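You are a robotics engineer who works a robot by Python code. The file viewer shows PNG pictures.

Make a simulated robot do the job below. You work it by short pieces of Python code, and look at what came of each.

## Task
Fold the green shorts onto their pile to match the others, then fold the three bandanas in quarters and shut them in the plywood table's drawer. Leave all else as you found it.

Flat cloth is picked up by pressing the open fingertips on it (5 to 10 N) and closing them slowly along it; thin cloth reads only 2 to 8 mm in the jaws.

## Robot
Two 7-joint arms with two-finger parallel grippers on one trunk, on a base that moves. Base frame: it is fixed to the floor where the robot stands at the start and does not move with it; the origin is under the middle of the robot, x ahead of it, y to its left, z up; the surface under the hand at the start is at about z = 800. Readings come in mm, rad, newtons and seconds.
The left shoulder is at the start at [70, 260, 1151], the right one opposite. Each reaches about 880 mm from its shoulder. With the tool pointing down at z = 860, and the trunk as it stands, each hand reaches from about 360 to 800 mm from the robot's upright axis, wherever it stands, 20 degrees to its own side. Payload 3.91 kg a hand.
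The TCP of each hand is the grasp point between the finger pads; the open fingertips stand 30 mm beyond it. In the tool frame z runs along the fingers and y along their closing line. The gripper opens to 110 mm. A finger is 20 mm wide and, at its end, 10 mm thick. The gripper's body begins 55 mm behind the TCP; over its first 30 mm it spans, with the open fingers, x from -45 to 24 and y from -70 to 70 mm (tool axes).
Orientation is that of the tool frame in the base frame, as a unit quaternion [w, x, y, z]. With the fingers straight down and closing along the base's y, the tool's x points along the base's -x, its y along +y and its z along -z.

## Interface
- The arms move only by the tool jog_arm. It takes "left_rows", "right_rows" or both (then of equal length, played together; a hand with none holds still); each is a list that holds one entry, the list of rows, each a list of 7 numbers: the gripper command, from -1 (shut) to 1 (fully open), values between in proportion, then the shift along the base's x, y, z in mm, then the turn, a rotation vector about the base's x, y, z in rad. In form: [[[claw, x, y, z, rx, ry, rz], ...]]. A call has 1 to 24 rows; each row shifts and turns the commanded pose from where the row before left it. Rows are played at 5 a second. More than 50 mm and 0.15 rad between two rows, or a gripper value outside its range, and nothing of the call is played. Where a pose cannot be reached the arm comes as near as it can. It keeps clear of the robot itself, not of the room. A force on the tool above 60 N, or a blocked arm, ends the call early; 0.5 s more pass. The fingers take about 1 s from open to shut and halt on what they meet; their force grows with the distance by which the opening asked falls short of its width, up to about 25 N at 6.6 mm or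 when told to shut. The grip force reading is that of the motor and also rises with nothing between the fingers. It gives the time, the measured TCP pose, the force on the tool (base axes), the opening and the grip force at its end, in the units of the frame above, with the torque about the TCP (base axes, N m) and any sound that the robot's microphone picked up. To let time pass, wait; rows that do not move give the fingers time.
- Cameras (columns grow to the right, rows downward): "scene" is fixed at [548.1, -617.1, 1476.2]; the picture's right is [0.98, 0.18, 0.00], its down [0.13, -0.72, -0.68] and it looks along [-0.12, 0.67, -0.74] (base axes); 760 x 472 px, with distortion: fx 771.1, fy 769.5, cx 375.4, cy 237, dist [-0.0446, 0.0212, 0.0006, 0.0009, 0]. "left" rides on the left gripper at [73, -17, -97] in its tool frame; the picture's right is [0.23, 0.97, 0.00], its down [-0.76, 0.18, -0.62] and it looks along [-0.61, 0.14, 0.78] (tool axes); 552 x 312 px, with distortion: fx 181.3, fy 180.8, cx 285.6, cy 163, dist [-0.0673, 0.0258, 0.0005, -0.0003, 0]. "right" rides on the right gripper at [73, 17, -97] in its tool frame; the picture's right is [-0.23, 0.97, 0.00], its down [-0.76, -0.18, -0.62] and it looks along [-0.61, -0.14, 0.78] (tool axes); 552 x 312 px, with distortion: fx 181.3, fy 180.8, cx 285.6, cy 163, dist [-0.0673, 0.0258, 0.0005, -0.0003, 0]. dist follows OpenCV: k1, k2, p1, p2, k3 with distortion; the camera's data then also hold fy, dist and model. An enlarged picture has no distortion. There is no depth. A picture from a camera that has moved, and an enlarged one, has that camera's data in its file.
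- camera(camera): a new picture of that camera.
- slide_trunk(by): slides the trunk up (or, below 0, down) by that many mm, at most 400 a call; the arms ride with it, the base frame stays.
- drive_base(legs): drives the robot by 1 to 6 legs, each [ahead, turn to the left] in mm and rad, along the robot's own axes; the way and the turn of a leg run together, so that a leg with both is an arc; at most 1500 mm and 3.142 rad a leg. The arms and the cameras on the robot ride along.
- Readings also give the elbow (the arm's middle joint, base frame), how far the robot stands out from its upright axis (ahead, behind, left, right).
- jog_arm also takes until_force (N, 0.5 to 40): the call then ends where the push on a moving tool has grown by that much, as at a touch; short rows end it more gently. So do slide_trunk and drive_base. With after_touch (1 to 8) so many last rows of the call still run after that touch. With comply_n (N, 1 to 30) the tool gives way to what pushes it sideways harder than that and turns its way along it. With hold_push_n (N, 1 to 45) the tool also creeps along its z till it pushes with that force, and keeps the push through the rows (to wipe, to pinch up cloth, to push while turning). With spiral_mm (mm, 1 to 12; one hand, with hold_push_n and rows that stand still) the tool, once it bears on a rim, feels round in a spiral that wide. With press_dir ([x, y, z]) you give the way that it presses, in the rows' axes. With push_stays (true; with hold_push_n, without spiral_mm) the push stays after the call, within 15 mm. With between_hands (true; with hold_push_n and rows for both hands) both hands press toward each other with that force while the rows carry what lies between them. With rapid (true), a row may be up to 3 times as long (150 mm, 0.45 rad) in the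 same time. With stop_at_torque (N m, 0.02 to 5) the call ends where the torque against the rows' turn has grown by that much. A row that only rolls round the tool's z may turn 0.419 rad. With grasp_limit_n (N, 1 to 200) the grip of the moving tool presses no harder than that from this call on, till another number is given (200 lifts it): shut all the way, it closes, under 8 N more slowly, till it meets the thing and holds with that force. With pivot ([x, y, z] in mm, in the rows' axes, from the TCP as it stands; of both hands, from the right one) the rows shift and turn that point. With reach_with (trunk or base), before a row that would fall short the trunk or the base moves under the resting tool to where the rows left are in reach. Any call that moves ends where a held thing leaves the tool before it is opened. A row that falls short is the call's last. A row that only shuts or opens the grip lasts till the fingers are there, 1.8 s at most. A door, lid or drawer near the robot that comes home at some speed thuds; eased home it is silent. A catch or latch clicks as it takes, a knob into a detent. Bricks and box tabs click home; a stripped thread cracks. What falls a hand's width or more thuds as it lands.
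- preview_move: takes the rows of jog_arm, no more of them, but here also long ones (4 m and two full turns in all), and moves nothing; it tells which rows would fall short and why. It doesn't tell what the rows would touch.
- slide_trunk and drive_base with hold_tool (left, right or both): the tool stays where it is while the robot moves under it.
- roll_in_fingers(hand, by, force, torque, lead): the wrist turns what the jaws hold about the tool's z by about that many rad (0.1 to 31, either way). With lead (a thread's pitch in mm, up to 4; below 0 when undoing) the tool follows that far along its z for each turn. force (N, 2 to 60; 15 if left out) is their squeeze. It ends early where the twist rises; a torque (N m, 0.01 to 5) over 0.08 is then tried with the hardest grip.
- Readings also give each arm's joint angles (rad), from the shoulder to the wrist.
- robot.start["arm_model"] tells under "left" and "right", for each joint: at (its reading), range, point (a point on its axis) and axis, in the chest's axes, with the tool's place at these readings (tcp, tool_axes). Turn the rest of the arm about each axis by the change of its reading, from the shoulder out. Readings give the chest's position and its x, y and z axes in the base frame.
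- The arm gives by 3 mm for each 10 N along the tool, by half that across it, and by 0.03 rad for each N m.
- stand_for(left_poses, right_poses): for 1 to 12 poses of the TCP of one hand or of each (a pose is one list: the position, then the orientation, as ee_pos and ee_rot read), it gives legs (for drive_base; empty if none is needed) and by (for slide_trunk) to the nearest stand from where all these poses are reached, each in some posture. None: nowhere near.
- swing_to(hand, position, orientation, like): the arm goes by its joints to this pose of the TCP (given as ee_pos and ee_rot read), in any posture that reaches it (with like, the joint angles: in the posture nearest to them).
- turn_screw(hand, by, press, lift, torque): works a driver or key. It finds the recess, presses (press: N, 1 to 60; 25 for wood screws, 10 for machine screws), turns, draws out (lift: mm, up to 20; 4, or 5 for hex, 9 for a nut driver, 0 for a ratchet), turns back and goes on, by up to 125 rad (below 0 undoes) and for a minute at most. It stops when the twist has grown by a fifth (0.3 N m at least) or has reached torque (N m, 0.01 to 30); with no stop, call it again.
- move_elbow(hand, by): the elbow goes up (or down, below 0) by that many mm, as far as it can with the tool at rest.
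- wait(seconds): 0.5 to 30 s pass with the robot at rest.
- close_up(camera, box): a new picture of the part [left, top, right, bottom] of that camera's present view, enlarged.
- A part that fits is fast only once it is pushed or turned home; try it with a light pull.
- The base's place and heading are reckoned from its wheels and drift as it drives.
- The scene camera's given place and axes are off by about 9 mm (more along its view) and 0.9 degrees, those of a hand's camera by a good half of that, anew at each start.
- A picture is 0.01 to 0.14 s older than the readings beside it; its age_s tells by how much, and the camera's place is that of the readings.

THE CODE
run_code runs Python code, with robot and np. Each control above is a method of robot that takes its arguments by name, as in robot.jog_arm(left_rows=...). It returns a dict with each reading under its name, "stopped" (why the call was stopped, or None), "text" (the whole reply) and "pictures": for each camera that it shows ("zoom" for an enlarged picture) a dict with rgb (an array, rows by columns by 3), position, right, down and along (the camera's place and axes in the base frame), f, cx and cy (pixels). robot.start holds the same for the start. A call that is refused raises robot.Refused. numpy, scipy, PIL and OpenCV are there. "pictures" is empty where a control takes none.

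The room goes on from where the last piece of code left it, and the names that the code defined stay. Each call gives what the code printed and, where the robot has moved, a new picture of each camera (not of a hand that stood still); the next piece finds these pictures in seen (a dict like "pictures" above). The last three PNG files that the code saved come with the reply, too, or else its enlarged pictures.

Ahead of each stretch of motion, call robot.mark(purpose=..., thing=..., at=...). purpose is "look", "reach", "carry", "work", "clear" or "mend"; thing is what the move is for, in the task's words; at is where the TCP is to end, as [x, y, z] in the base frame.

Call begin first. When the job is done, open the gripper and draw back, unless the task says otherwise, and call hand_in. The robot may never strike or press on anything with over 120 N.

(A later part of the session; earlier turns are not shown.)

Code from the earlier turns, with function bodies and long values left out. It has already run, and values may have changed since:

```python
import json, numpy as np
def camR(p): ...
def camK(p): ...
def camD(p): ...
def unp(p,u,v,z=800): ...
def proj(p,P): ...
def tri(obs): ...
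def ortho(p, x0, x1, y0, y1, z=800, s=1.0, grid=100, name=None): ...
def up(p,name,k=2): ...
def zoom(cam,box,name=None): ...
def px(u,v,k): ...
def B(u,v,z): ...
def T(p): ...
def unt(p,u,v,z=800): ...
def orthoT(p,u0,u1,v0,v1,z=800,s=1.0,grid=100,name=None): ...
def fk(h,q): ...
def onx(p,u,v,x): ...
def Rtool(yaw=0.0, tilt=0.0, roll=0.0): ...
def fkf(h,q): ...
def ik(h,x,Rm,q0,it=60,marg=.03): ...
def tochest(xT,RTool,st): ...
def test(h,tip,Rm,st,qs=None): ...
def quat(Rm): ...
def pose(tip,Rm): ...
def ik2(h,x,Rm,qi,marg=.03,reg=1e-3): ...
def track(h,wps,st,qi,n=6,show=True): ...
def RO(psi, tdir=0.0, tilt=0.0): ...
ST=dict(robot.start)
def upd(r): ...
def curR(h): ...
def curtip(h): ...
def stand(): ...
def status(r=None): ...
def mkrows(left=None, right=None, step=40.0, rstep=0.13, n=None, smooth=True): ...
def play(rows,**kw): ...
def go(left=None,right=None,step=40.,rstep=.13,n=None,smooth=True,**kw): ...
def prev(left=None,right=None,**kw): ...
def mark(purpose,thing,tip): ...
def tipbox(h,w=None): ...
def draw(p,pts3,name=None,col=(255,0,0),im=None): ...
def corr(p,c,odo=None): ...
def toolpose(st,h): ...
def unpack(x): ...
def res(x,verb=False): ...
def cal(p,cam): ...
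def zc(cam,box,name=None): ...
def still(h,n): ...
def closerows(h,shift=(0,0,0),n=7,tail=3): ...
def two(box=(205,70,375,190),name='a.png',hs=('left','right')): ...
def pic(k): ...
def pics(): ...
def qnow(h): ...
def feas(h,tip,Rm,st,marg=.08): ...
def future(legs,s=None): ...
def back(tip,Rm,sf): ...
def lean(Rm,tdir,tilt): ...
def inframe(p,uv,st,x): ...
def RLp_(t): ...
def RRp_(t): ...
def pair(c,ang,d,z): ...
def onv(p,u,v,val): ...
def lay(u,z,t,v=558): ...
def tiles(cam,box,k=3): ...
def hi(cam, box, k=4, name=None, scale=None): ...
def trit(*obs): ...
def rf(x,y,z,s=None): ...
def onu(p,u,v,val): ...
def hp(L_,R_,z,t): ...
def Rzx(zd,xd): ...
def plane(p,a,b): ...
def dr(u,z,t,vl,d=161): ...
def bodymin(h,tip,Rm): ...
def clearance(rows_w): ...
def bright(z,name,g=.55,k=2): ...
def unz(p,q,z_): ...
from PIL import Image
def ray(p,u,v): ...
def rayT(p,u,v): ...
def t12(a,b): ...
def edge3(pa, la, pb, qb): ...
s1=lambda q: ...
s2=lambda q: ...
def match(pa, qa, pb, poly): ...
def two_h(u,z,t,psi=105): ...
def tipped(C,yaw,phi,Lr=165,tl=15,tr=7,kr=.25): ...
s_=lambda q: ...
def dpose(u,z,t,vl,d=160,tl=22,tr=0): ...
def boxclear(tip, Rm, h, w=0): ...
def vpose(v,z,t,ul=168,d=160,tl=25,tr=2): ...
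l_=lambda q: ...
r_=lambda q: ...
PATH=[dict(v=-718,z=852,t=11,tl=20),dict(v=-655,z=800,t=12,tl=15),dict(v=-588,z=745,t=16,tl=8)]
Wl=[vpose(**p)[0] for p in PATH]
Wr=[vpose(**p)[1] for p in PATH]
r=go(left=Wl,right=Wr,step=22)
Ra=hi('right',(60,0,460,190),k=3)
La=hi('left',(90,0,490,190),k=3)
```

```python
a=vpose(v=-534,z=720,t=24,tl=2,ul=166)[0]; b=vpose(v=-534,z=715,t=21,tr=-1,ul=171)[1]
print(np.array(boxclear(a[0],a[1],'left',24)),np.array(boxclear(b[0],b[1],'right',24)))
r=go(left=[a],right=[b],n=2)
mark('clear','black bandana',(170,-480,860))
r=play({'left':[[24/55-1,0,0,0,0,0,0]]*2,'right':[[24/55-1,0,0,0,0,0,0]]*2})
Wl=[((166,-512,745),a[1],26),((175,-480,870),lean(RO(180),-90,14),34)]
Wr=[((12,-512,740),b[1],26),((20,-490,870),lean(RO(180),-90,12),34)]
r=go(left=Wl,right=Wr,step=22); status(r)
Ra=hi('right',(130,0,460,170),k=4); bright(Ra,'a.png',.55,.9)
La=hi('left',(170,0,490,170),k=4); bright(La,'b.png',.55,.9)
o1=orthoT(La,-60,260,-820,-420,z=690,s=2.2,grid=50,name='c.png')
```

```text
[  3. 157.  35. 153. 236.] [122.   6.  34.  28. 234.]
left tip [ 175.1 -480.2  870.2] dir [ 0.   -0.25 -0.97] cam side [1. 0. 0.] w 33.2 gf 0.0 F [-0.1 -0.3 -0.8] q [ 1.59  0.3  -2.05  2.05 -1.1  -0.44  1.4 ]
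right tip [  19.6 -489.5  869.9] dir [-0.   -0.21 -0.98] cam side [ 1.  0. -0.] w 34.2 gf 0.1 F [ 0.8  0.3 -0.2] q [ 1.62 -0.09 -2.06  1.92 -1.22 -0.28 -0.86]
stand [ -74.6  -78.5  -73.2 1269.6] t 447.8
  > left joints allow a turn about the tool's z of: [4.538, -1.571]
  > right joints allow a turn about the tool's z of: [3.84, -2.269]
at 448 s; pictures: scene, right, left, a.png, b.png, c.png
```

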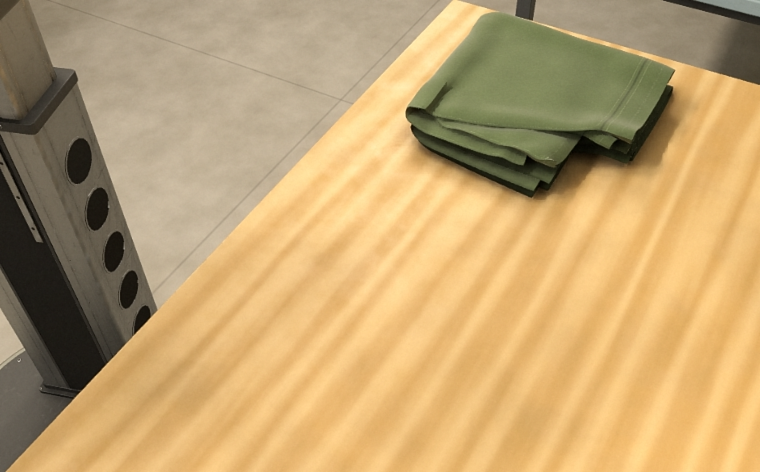

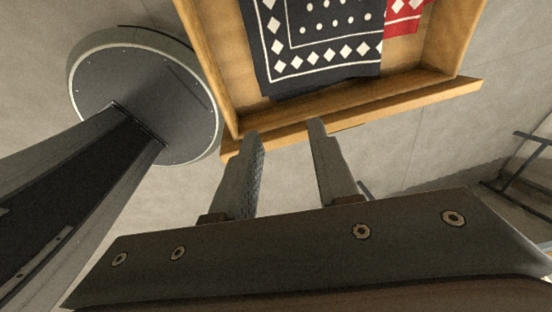

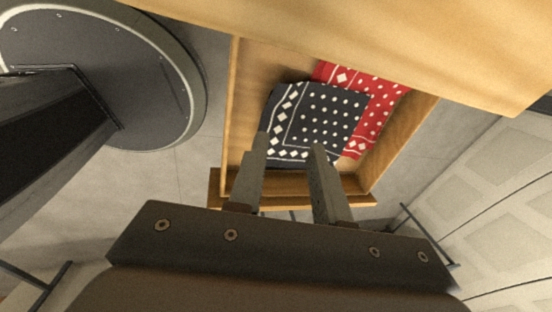

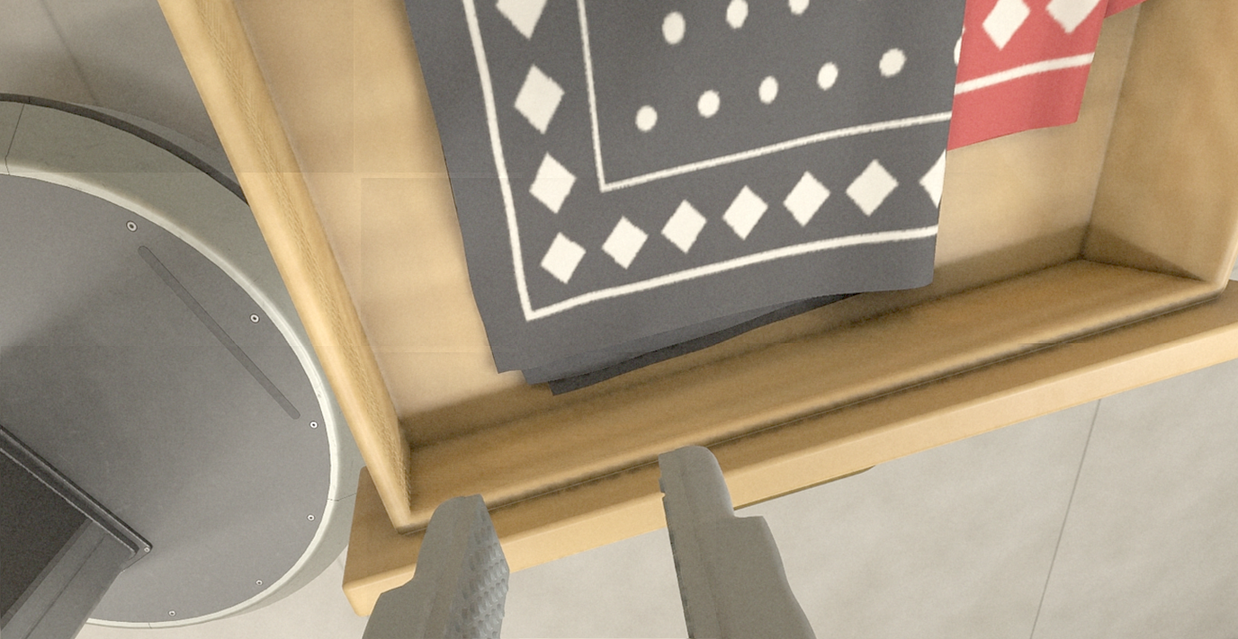

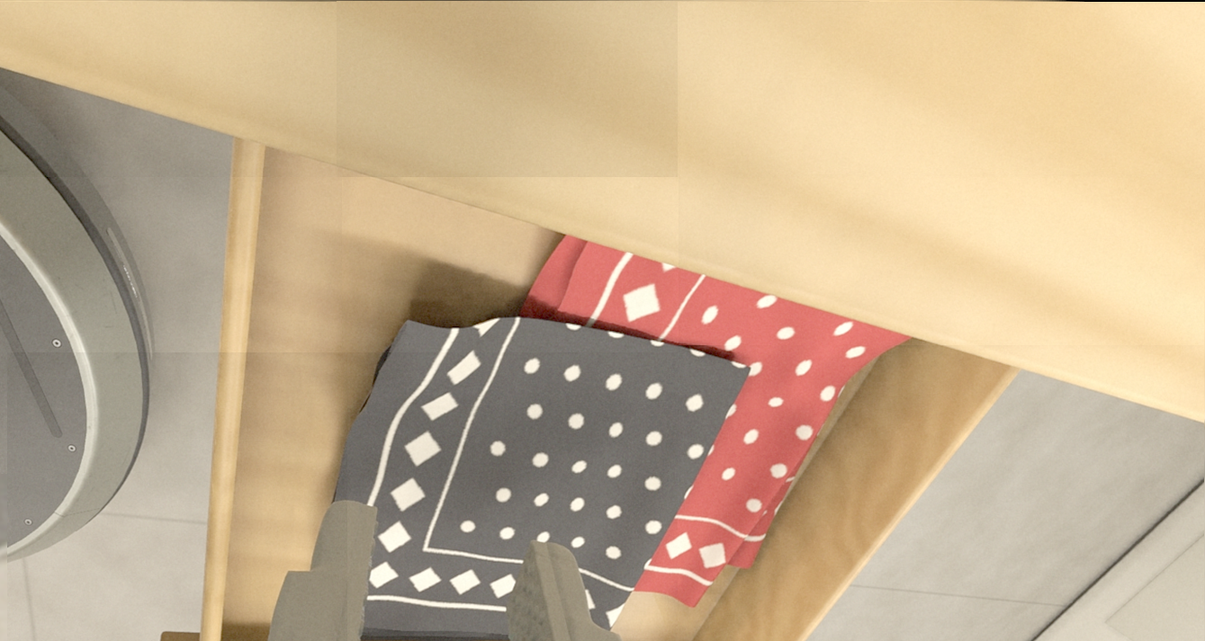

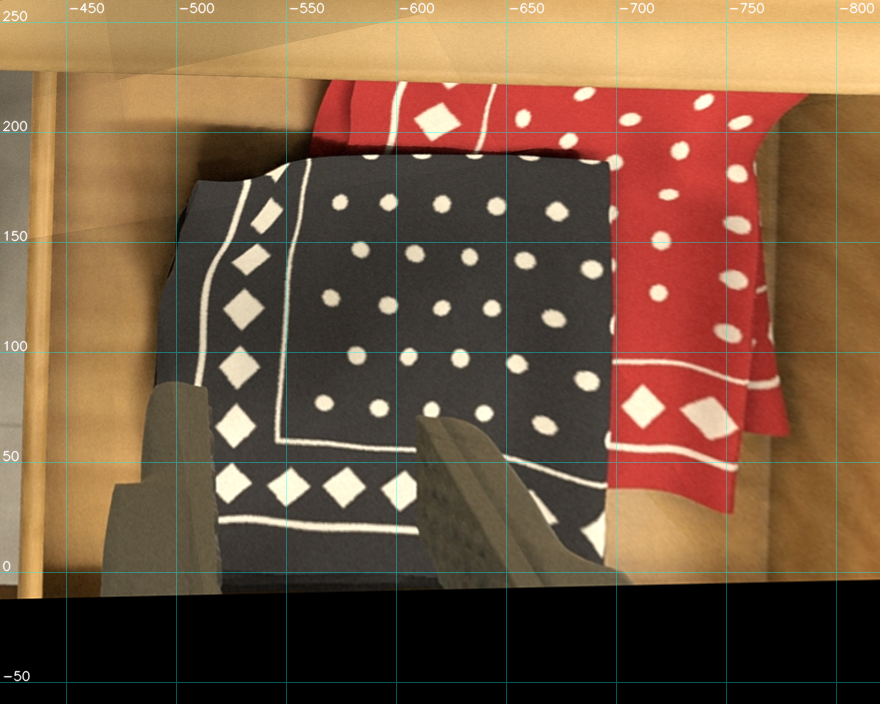

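```python
mark('reach','blue bandana',(490,-680,980))
r=upd(robot.drive_base(legs=[[110,float(np.radians(72))]])); status(r)
Wr=[((450,-420,960),RO(200,-20,20),40),((485,-670,985),RO(150,-30,32),40)]
prev(right=Wr)
```

```text
left tip [469.7 -17.7 869.7] dir [ 0.24 -0.07 -0.97] cam side [0.29 0.96 0.  ] w 33.2 gf 0.0 F [ 0.  -0.3 -0.8] q [ 1.58  0.3  -2.05  2.05 -1.1  -0.45  1.4 ]
right tip [ 434.3 -168.7  870.4] dir [ 0.2  -0.06 -0.98] cam side [ 0.29  0.96 -0.  ] w 34.2 gf 0.0 F [0.2 1.  0.1] q [ 1.62 -0.09 -2.06  1.91 -1.22 -0.28 -0.87]
stand [ 1.0900e+01 -1.3540e+02 -2.0000e-01  1.2697e+03] t 451.7
15 rows: every row is in reach
at 452 s; pictures: scene, right, left
```

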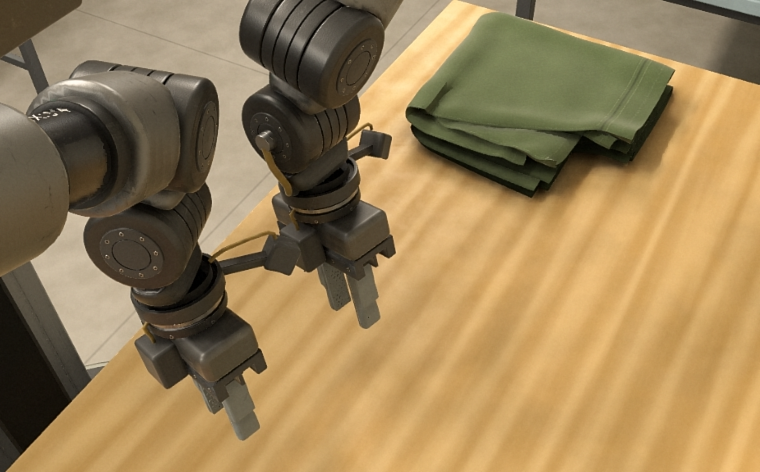

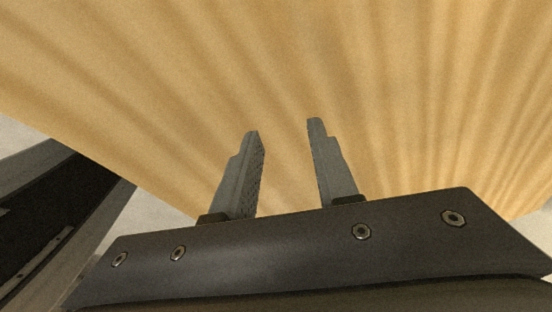

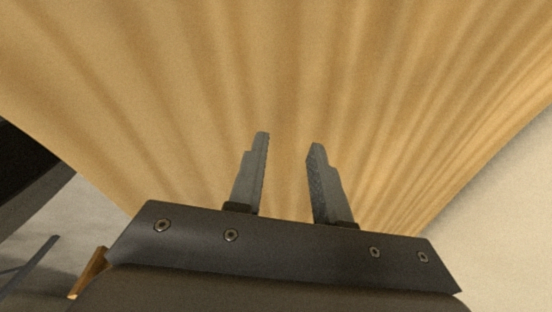

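```python
r=go(right=Wr,step=38); status(r)
B1=hi('right',(170,0,400,160),k=5); bright(B1,'a.png',.7,1.2)
o=orthoT(B1,440,740,-930,-570,z=825,s=3,grid=50,name='b.png')
```

```text
left tip [469.8 -17.9 869.5] dir [ 0.24 -0.07 -0.97] cam side [0.29 0.96 0.  ] w 33.2 gf 0.2 F [ 0.  -0.4 -0.5] q [ 1.58  0.3  -2.05  2.05 -1.1  -0.45  1.4 ]
right tip [ 485.2 -670.7  985.3] dir [ 0.45 -0.27 -0.85] cam side [ 0.74 -0.43  0.53] w 40.3 gf 0.1 F [0.1 1.2 0.4] q [ 2.    1.32 -2.19  2.13 -1.18 -0.55 -0.32]
stand [ 1.0900e+01 -1.3540e+02 -2.0000e-01  1.2691e+03] t 455.2
  > right joints allow a turn about the tool's z of: [3.316, -2.618]
at 455 s; pictures: scene, right, a.png, b.png
```

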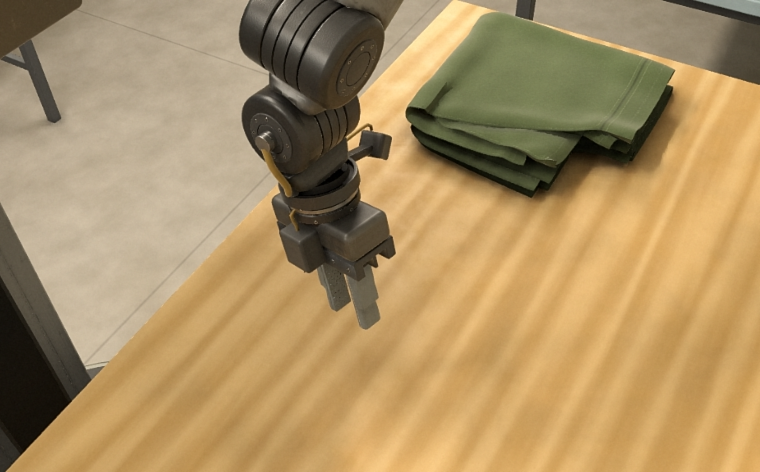

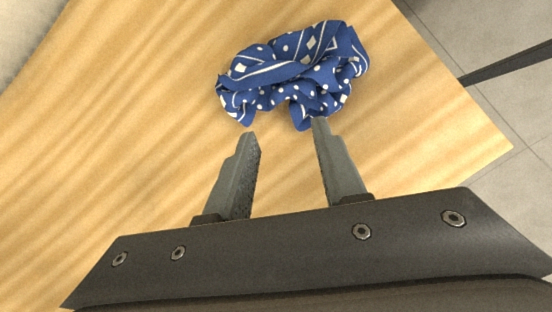

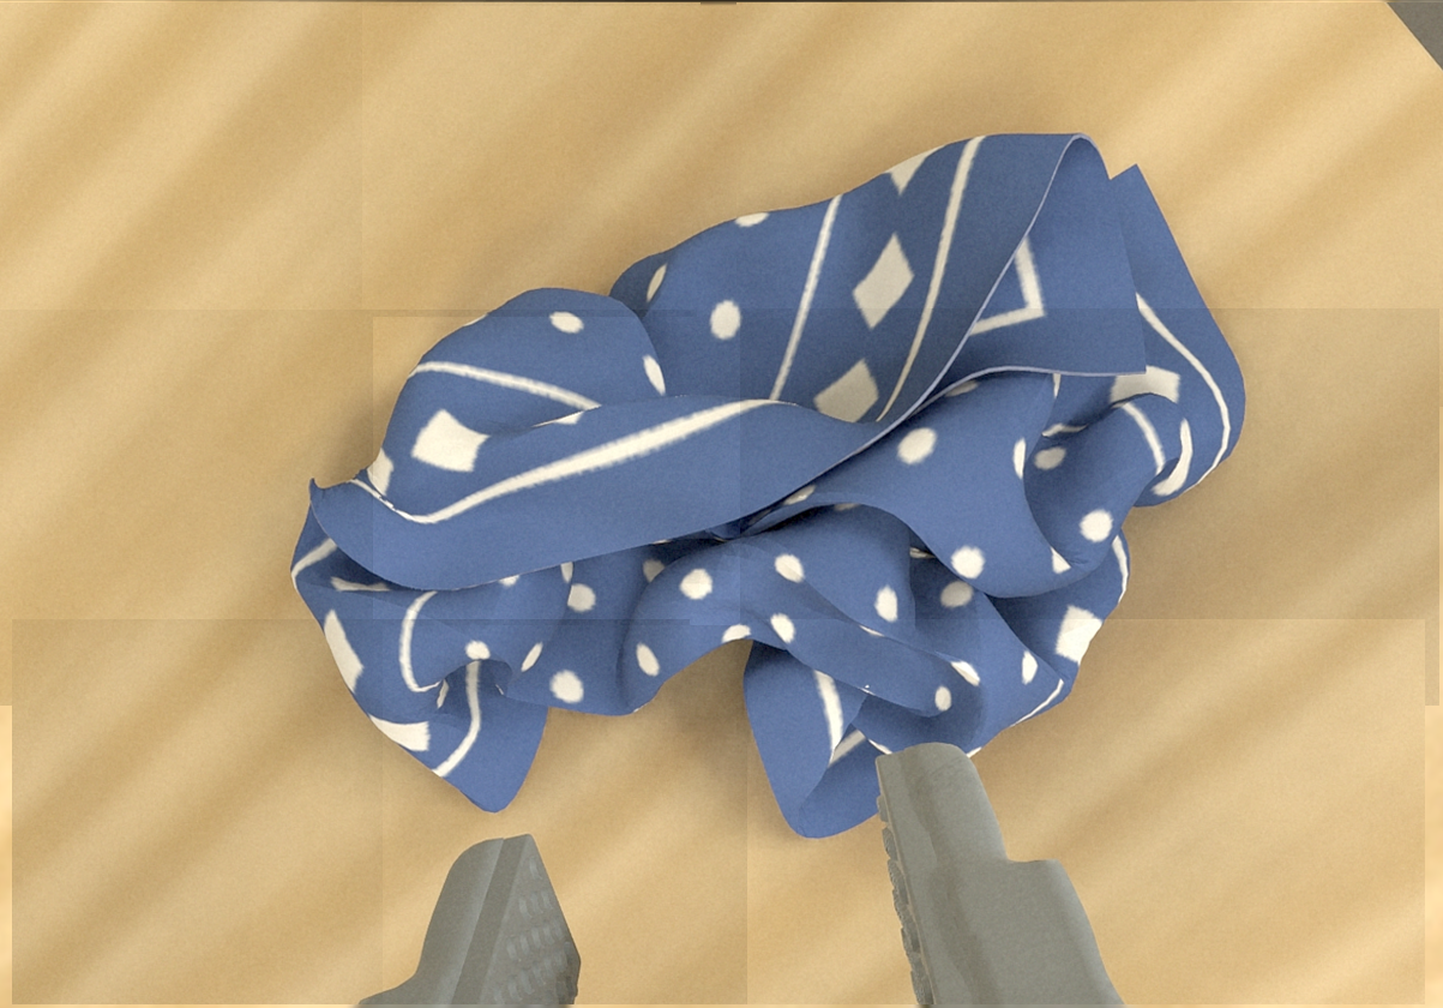

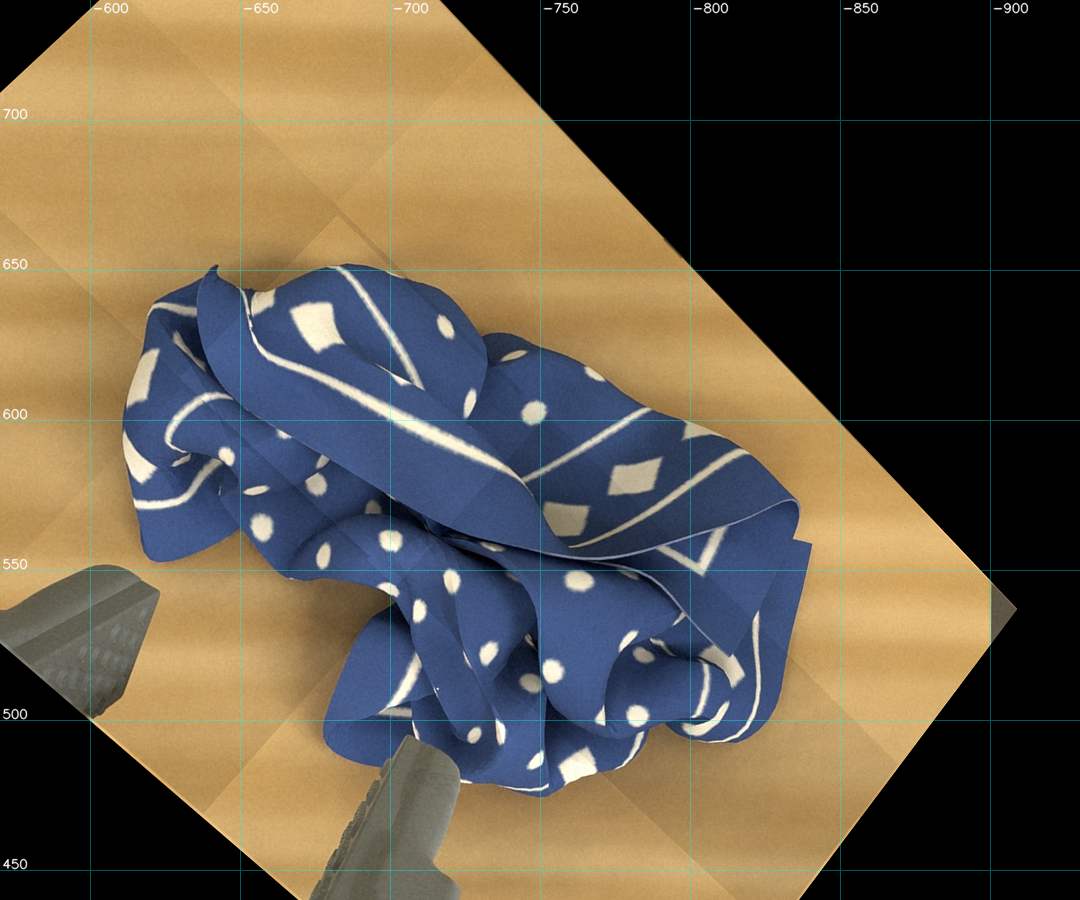

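```python
RM=RO(238,-32,12)
W=[((545,-690,945),RO(195,-30,22),38),((590,-703,905),RM,36)]
prev(right=W)
mark('reach','blue bandana border',(597,-707,835))
r=go(right=W,step=30,rstep=.145); status(r)
B2=hi('right',(150,10,420,200),k=5); bright(B2,'a.png',.7,1.0)
```

```text
13 rows: every row is in reach
left tip [469.3 -18.3 869.8] dir [ 0.24 -0.07 -0.97] cam side [0.29 0.96 0.  ] w 33.2 gf 0.0 F [ 0.2 -0.5 -0.5] q [ 1.59  0.3  -2.05  2.05 -1.1  -0.44  1.4 ]
right tip [ 589.9 -702.4  904.6] dir [ 0.18 -0.1  -0.98] cam side [0.53 0.85 0.01] w 37.4 gf 0.1 F [-0.4  1.1 -0.1] q [ 1.71  0.95 -2.17  1.28 -0.99  0.05 -2.22]
stand [ 1.090e+01 -1.354e+02 -2.000e-01  1.269e+03] t 458.0
  > right joints allow a turn about the tool's z of: [5.411, -0.873]
at 458 s; pictures: scene, right, a.png
```

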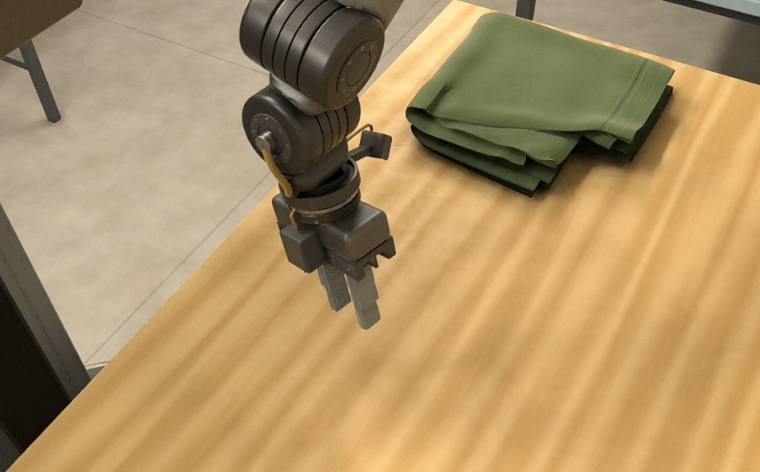

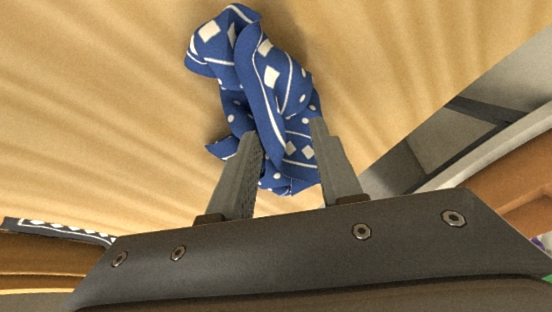

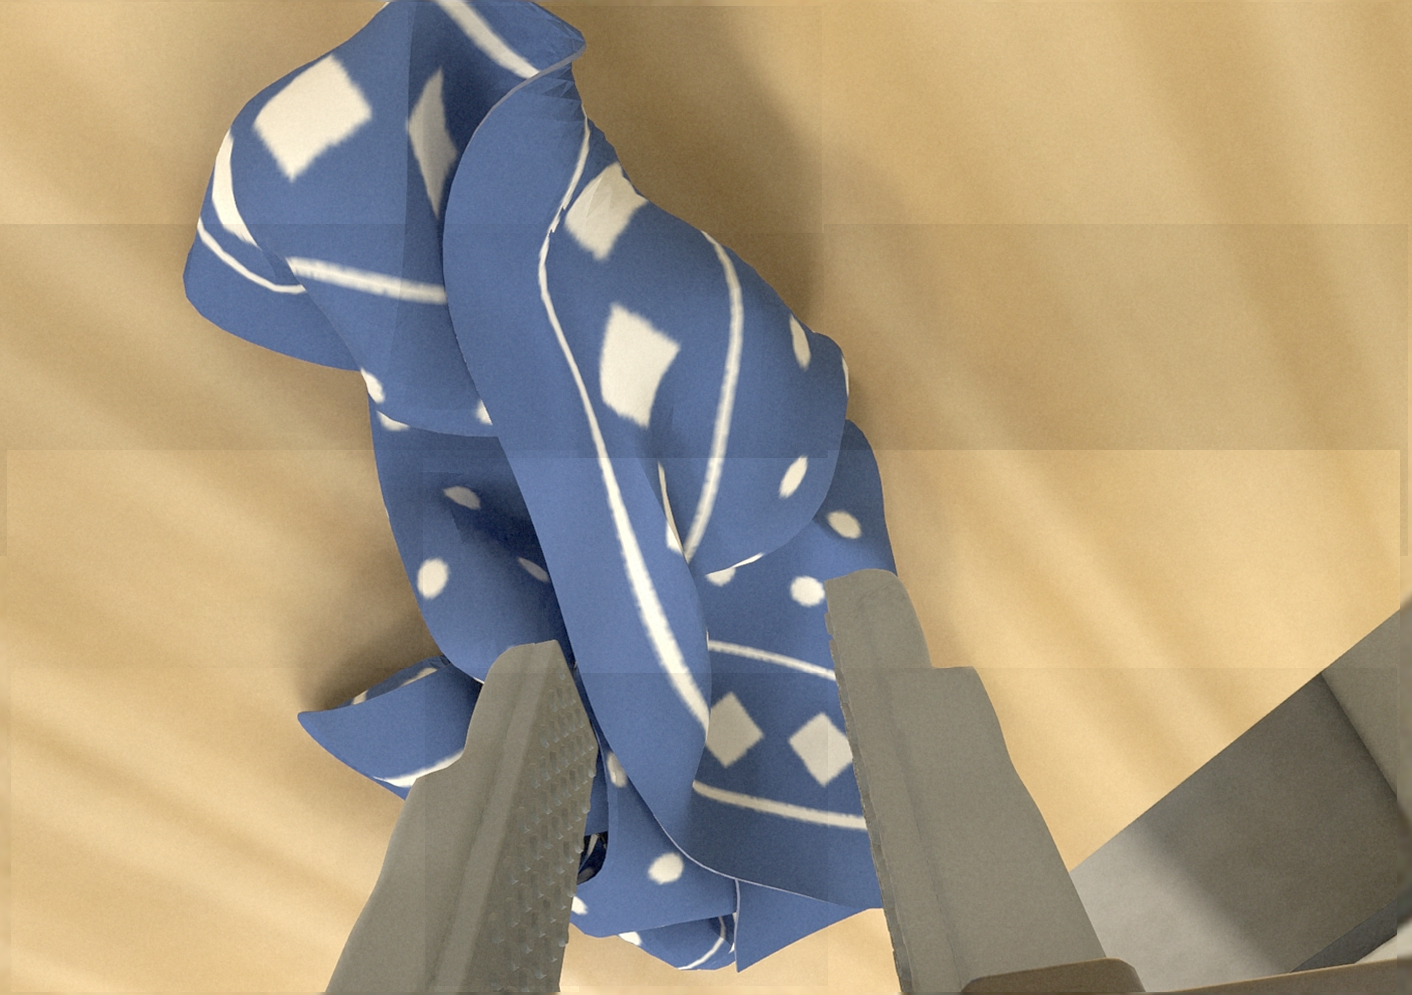

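```python
b1=lambda q:(q[0]/1.2,q[1]/1.2)
for n,a,b in[('K1',(1146,373),(738,971)),('d9',(447,440),(637,363)),('d5',(848,392),(732,729)),('d4',(884,280),(822,749)),('dotA',(724,319),(807,590)),('dotB',(566,322),(800,340)),('dotC',(653,375),(794,477)),('dotD',(582,597),(461,496)),('dotE',(566,686),(432,578))]:
    print(n,trit((B1,*b1(a)),(B2,*b)))
line2=[(585,125),(548,240),(545,290),(585,400),(615,510),(645,610),(680,685),(706,725)]
for q in[(430,519),(500,488),(570,463),(640,440),(700,420),(750,403)]: print('line',q,match(B1,b1(q),B2,line2))
edge2=[(530,80),(470,140),(443,240),(460,350),(520,490),(565,630),(600,730),(650,815),(690,860),(740,880),(870,907)]
for q in[(350,555),(430,588),(520,573),(600,552),(680,534),(740,518),(820,475),(880,440)]: print('edge',q,match(B1,b1(q),B2,edge2))
inner2=[(705,235),(735,290),(730,400),(715,480),(688,560)]
for q in[(430,367),(480,372),(540,390),(590,406)]: print('inner',q,match(B1,b1(q),B2,inner2))
inner3=[(708,645),(770,655),(835,680)]
for q in[(778,398),(800,330),(820,260)]: print('inner3',q,match(B1,b1(q),B2,inner3))
crest2=[(648,430),(665,510),(690,570),(705,620),(710,700),(692,790)]
for q in[(530,425),(600,407),(660,398),(720,396),(780,402),(840,418)]: print('crest',q,match(B1,b1(q),B2,crest2))
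```

```text
K1 (array([ 516.8, -802.3,  848.5]), array([0.2, 0.2]))
d9 (array([ 613. , -676.6,  860.6]), array([0.2, 0.2]))
d5 (array([ 565.9, -757. ,  830. ]), array([0.6, 0.6]))
d4 (array([ 577.4, -778.1,  833.9]), array([0.9, 0.9]))
dotA (array([ 602.7, -747.6,  824.2]), array([0.5, 0.5]))
dotB (array([ 641.7, -717.7,  800.5]), array([4.3, 4.3]))
dotC (array([ 617.1, -731.6,  803.2]), array([2.5, 2.5]))
dotD (array([ 572.5, -673.7,  838.9]), array([2.5, 2.5]))
dotE (array([ 557.9, -666.6,  855.5]), array([7.4, 7.4]))
line (430, 519) [array([ 610.2, -660.8,  847. ])]
line (500, 488) [array([ 599.9, -678.7,  853.8])]
line (570, 463) [array([ 589.3, -694.4,  860.1])]
line (640, 440) [array([ 580.6, -709.1,  862.6])]
line (700, 420) [array([ 574.7, -721.9,  861.3])]
line (750, 403) [array([ 570.9, -733. ,  857.8])]
edge (350, 555) [array([ 618.4, -639.9,  846.9]), array([ 617.6, -640.2,  848.5])]
edge (430, 588) [array([ 631.9, -641.1,  774.8]), array([ 599.9, -649.3,  843.8])]
edge (520, 573) [array([ 586.3, -668.6,  844.4])]
edge (600, 552) [array([ 575.4, -686.6,  846.2])]
edge (680, 534) [array([ 564.1, -703.5,  848.6])]
edge (740, 518) [array([ 556.1, -716. ,  850.9])]
edge (820, 475) [array([ 548.4, -734.3,  857.5])]
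edge (880, 440) [array([ 544.3, -748.4,  859.2])]
inner (430, 367) [array([ 626.9, -684.7,  861.2])]
inner (480, 372) [array([ 618.9, -692.5,  859.3])]
inner (540, 390) [array([ 611.2, -700.7,  849.6])]
inner (590, 406) []
inner3 (778, 398) [array([ 580.3, -746.1,  821.8])]
inner3 (800, 330) [array([ 587.5, -760. ,  824.4])]
inner3 (820, 260) []
crest (530, 425) [array([ 600.1, -693. ,  863.6])]
crest (600, 407) [array([ 593.1, -707.5,  860.5])]
crest (660, 398) [array([ 586.2, -719.1,  857.4])]
crest (720, 396) [array([ 577. , -729.2,  857.2])]
crest (780, 402) [array([ 562.4, -735.6,  868.6])]
crest (840, 418) []
at 458 s; pictures: none, as the robot has not moved
```

```python
RM=RO(240,-30,3)
W=[((585,-700,872),RM,38),((585,-700,840),RM,38)]
prev(right=W)
r=go(right=W,step=16); status(r)
B3=hi('right',(200,40,370,190),k=5); bright(B3,'a.png',.7,1.0)
```

```text
3 rows: every row is in reach
left tip [470.  -18.2 869.5] dir [ 0.24 -0.07 -0.97] cam side [0.29 0.96 0.  ] w 33.2 gf 0.0 F [-0.  -0.5 -0.7] q [ 1.59  0.3  -2.05  2.05 -1.1  -0.44  1.4 ]
right tip [ 585.6 -699.6  839.4] dir [ 0.04 -0.03 -1.  ] cam side [ 0.5   0.87 -0.  ] w 37.4 gf 0.0 F [0.1 1.1 0.2] q [ 1.54  0.8  -2.2   0.97 -0.96  0.3  -2.34]
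stand [ 1.090e+01 -1.354e+02 -2.000e-01  1.269e+03] t 459.2
  > right joints allow a turn about the tool's z of: [5.934, -0.873]
at 459 s; pictures: scene, right, a.png
```

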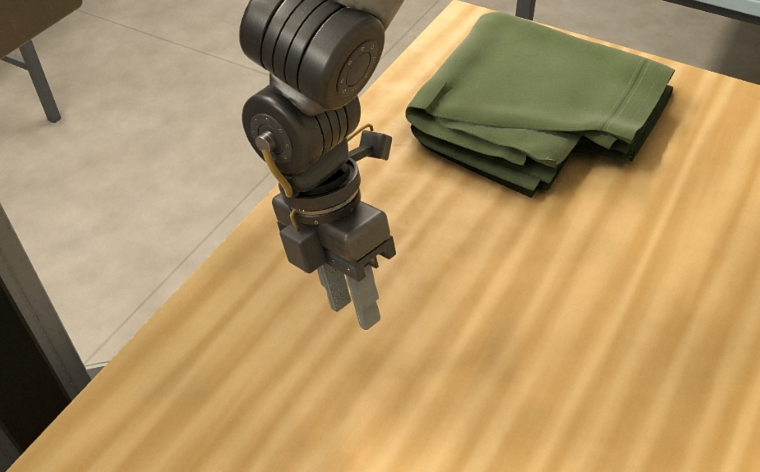

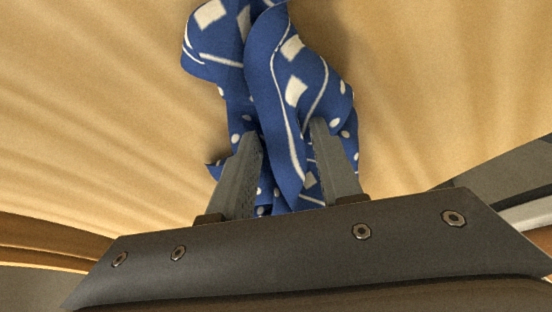

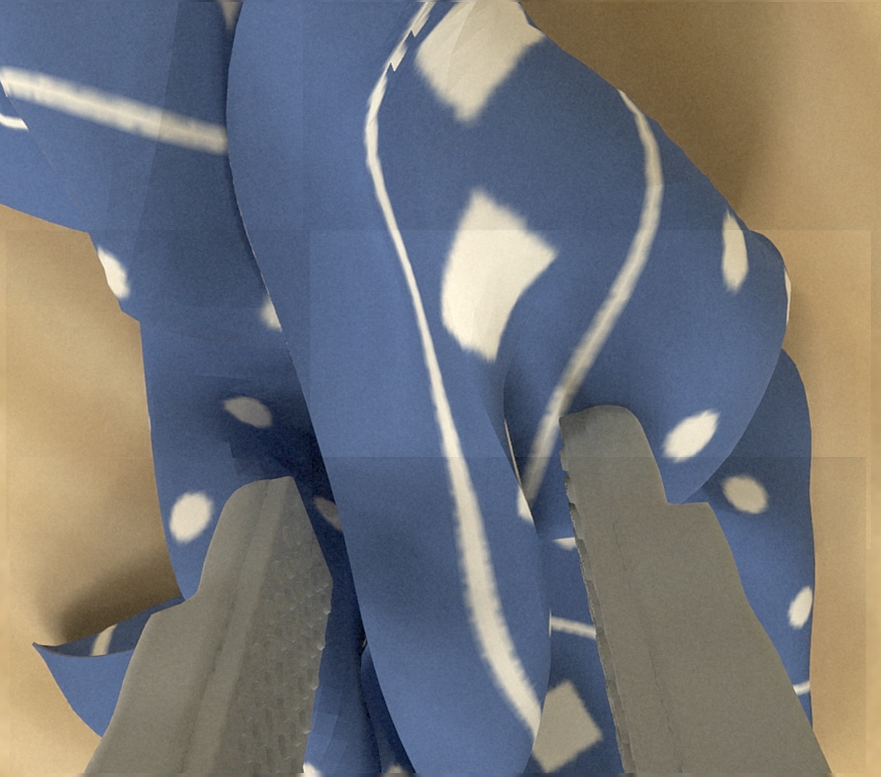

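```python
r=play({'right':closerows('right',(-2,1,-4),n=4,tail=3)}); status(r)
B4=hi('right',(200,40,370,190),k=5); bright(B4,'a.png',.7,1.0)
if ST['right_width']>1.5:
    mark('carry','blue bandana border',(455,-590,806))
    r=go(right=[((575,-694,875),RM,0),((530,-660,890),RO(238,-32,8),0)],step=18); status(r)
    B5=hi('right',(150,10,450,200),k=4); bright(B5,'b.png',.7,1.0)
```

```text
left tip [469.7 -18.3 869.7] dir [ 0.24 -0.07 -0.97] cam side [0.29 0.96 0.  ] w 33.2 gf 0.2 F [ 0.1 -0.4 -0.5] q [ 1.59  0.3  -2.05  2.05 -1.1  -0.44  1.4 ]
right tip [ 583.3 -699.1  835.3] dir [ 0.04 -0.03 -1.  ] cam side [ 0.5   0.87 -0.  ] w 13.7 gf 24.8 F [-0.1  1.   0.1] q [ 1.53  0.81 -2.2   0.97 -0.96  0.29 -2.33]
stand [ 1.090e+01 -1.354e+02 -2.000e-01  1.269e+03] t 460.7
  > right joints allow a turn about the tool's z of: [5.934, -0.873]
left tip [469.5 -18.1 869.7] dir [ 0.23 -0.07 -0.97] cam side [0.29 0.96 0.  ] w 33.2 gf 0.0 F [ 0.1 -0.3 -0.6] q [ 1.59  0.3  -2.05  2.05 -1.1  -0.44  1.4 ]
right tip [ 529.1 -659.2  891. ] dir [ 0.12 -0.08 -0.99] cam side [ 0.53  0.85 -0.  ] w 13.7 gf 24.6 F [ 0.   0.9 -0.1] q [ 1.71  1.03 -2.13  1.56 -1.07 -0.05 -2.06]
stand [ 1.090e+01 -1.354e+02 -2.000e-01  1.269e+03] t 462.4
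  > right joints allow a turn about the tool's z of: [5.236, -1.047]
at 463 s; pictures: scene, right, a.png, b.png
```

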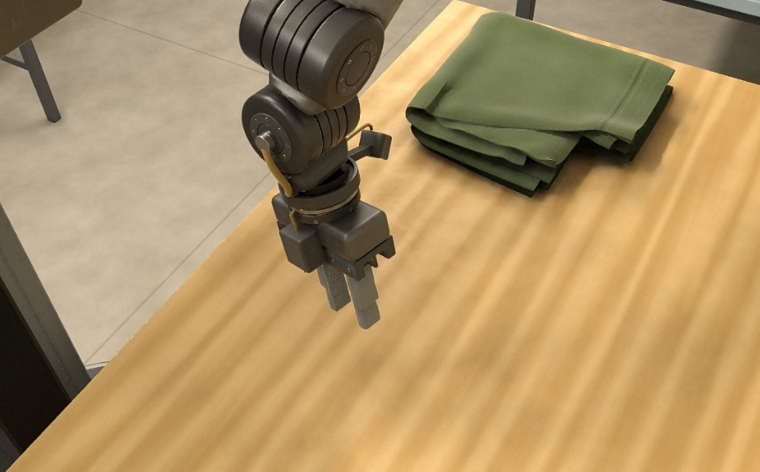

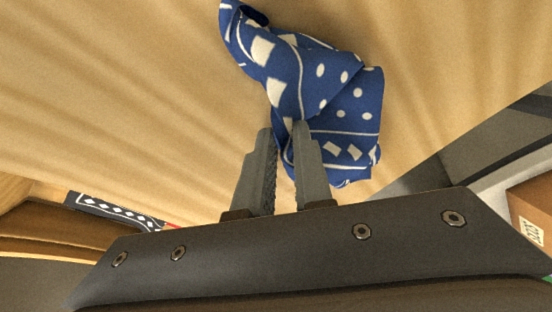

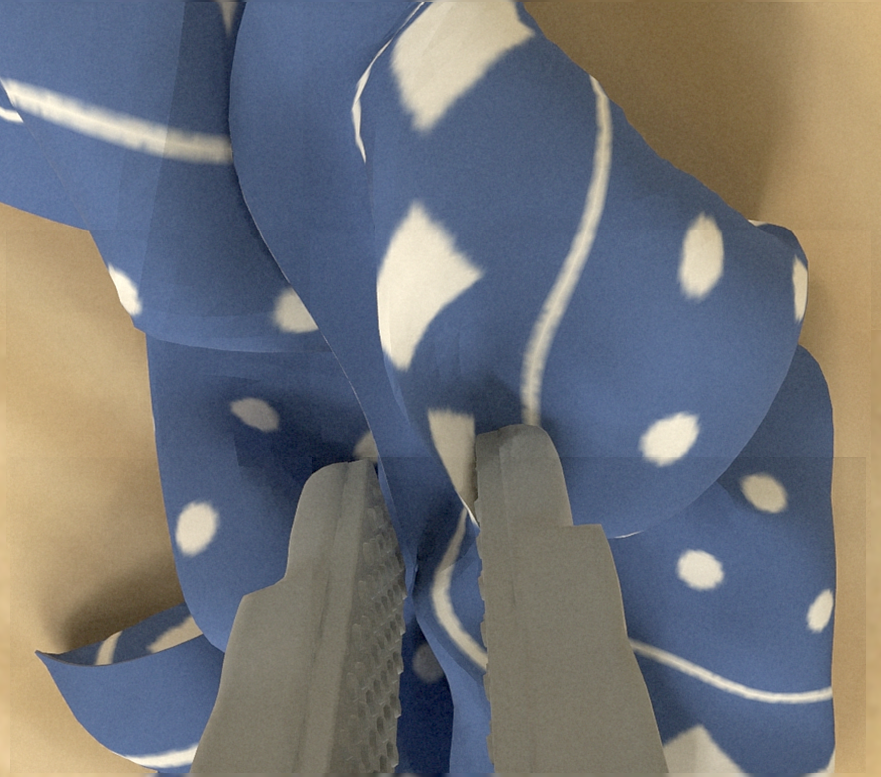

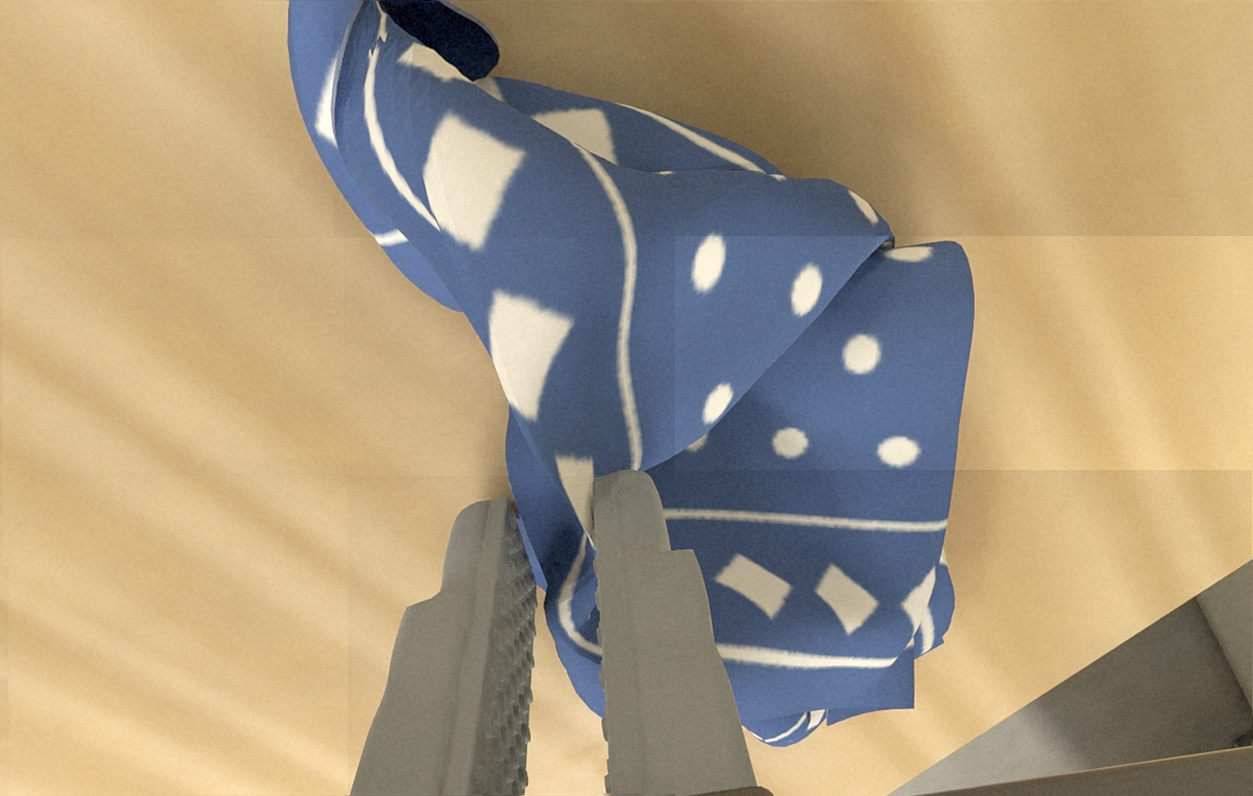

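```python
W=[((470,-600,880),RO(228,-35,10),0),((432,-520,850),RO(212,-30,10),0),((415,-470,818),RO(205,-20,10),0)]
prev(right=W)
r=go(right=W,step=22); status(r)
B6=hi('right',(130,0,552,220),k=3); bright(B6,'b.png',.7,1.0)
```

```text
6 rows: every row is in reach
left tip [469.6 -18.2 869.7] dir [ 0.24 -0.07 -0.97] cam side [0.29 0.96 0.  ] w 33.2 gf 0.0 F [ 0.  -0.4 -0.7] q [ 1.58  0.3  -2.05  2.05 -1.1  -0.45  1.4 ]
right tip [ 415.1 -470.7  817.5] dir [ 0.16 -0.06 -0.98] cam side [0.9  0.42 0.12] w 13.9 gf 24.8 F [-0.   0.6  0.1] q [ 1.46  0.83 -2.12  2.13 -1.05 -0.56 -0.78]
stand [ 1.0900e+01 -1.3540e+02 -2.0000e-01  1.2694e+03] t 465.3
  > right joints allow a turn about the tool's z of: [3.84, -2.269]
at 465 s; pictures: scene, right, b.png
```

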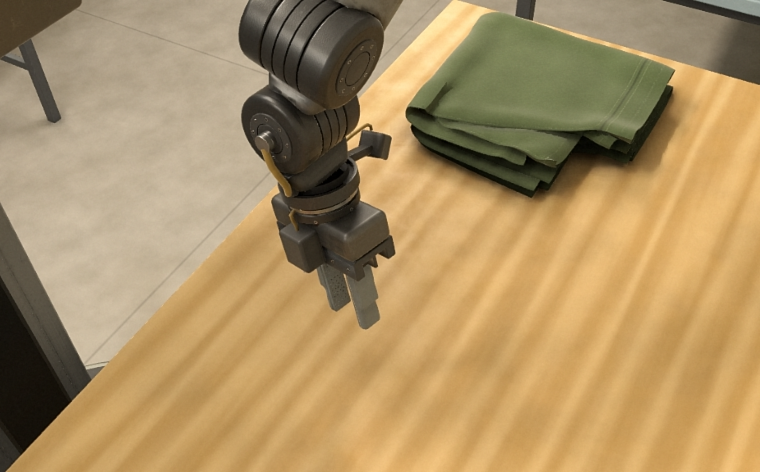

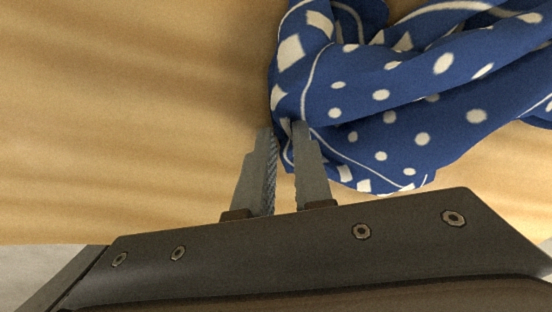

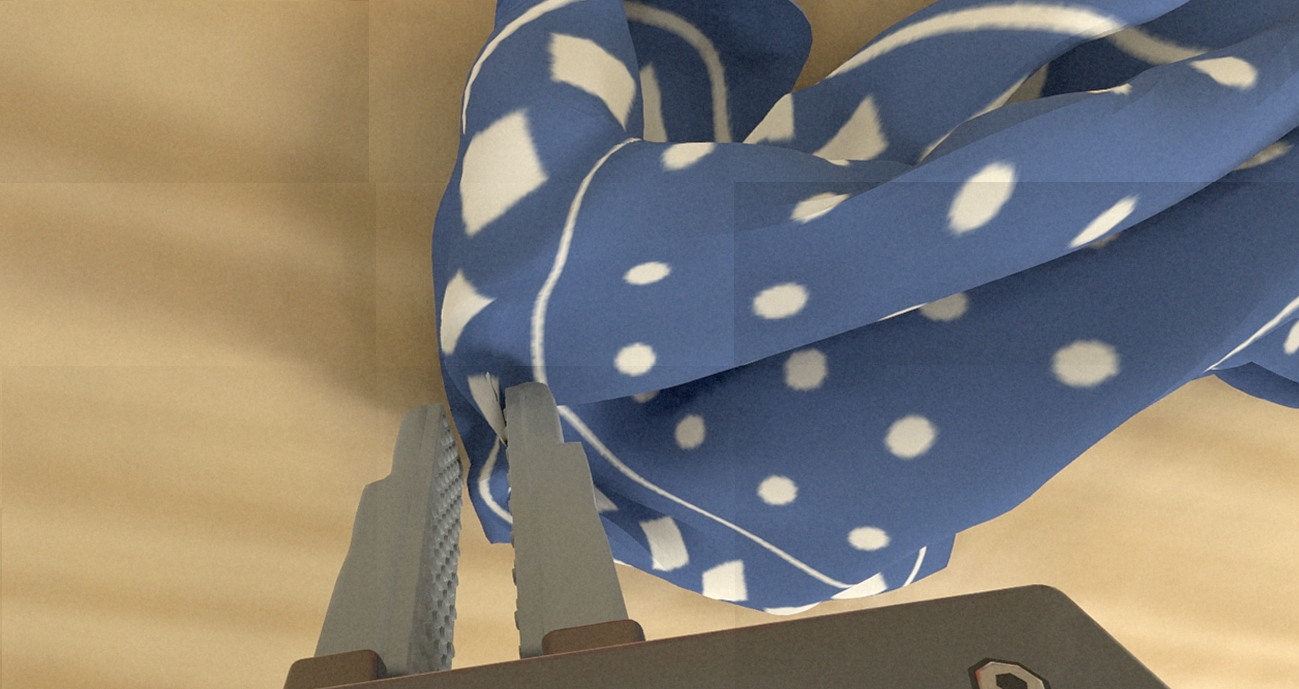

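```python
print(curtip('right'),curtip('left'),stand())
```

```text
[ 415.14521219 -470.71948823  817.46183528] [469.61559438 -18.23526247 869.7216054 ] (np.float64(10.85082361312061), np.float64(-135.4058330609023), np.float64(-0.003915466609111351), 1269.4)
at 465 s; pictures: none, as the robot has not moved
```

```python
P=pics()
for k in P: Image.fromarray(np.array(P[k]['rgb']).astype(np.uint8)).save(k+'.png')
bright(P['right'],'right.png',.6,2); bright(P['scene'],'scene.png',.7,1.5)
H=hi('scene',(20,130,420,472),3,'a.png')
```

```text
at 465 s; pictures: right.png, scene.png, a.png
```

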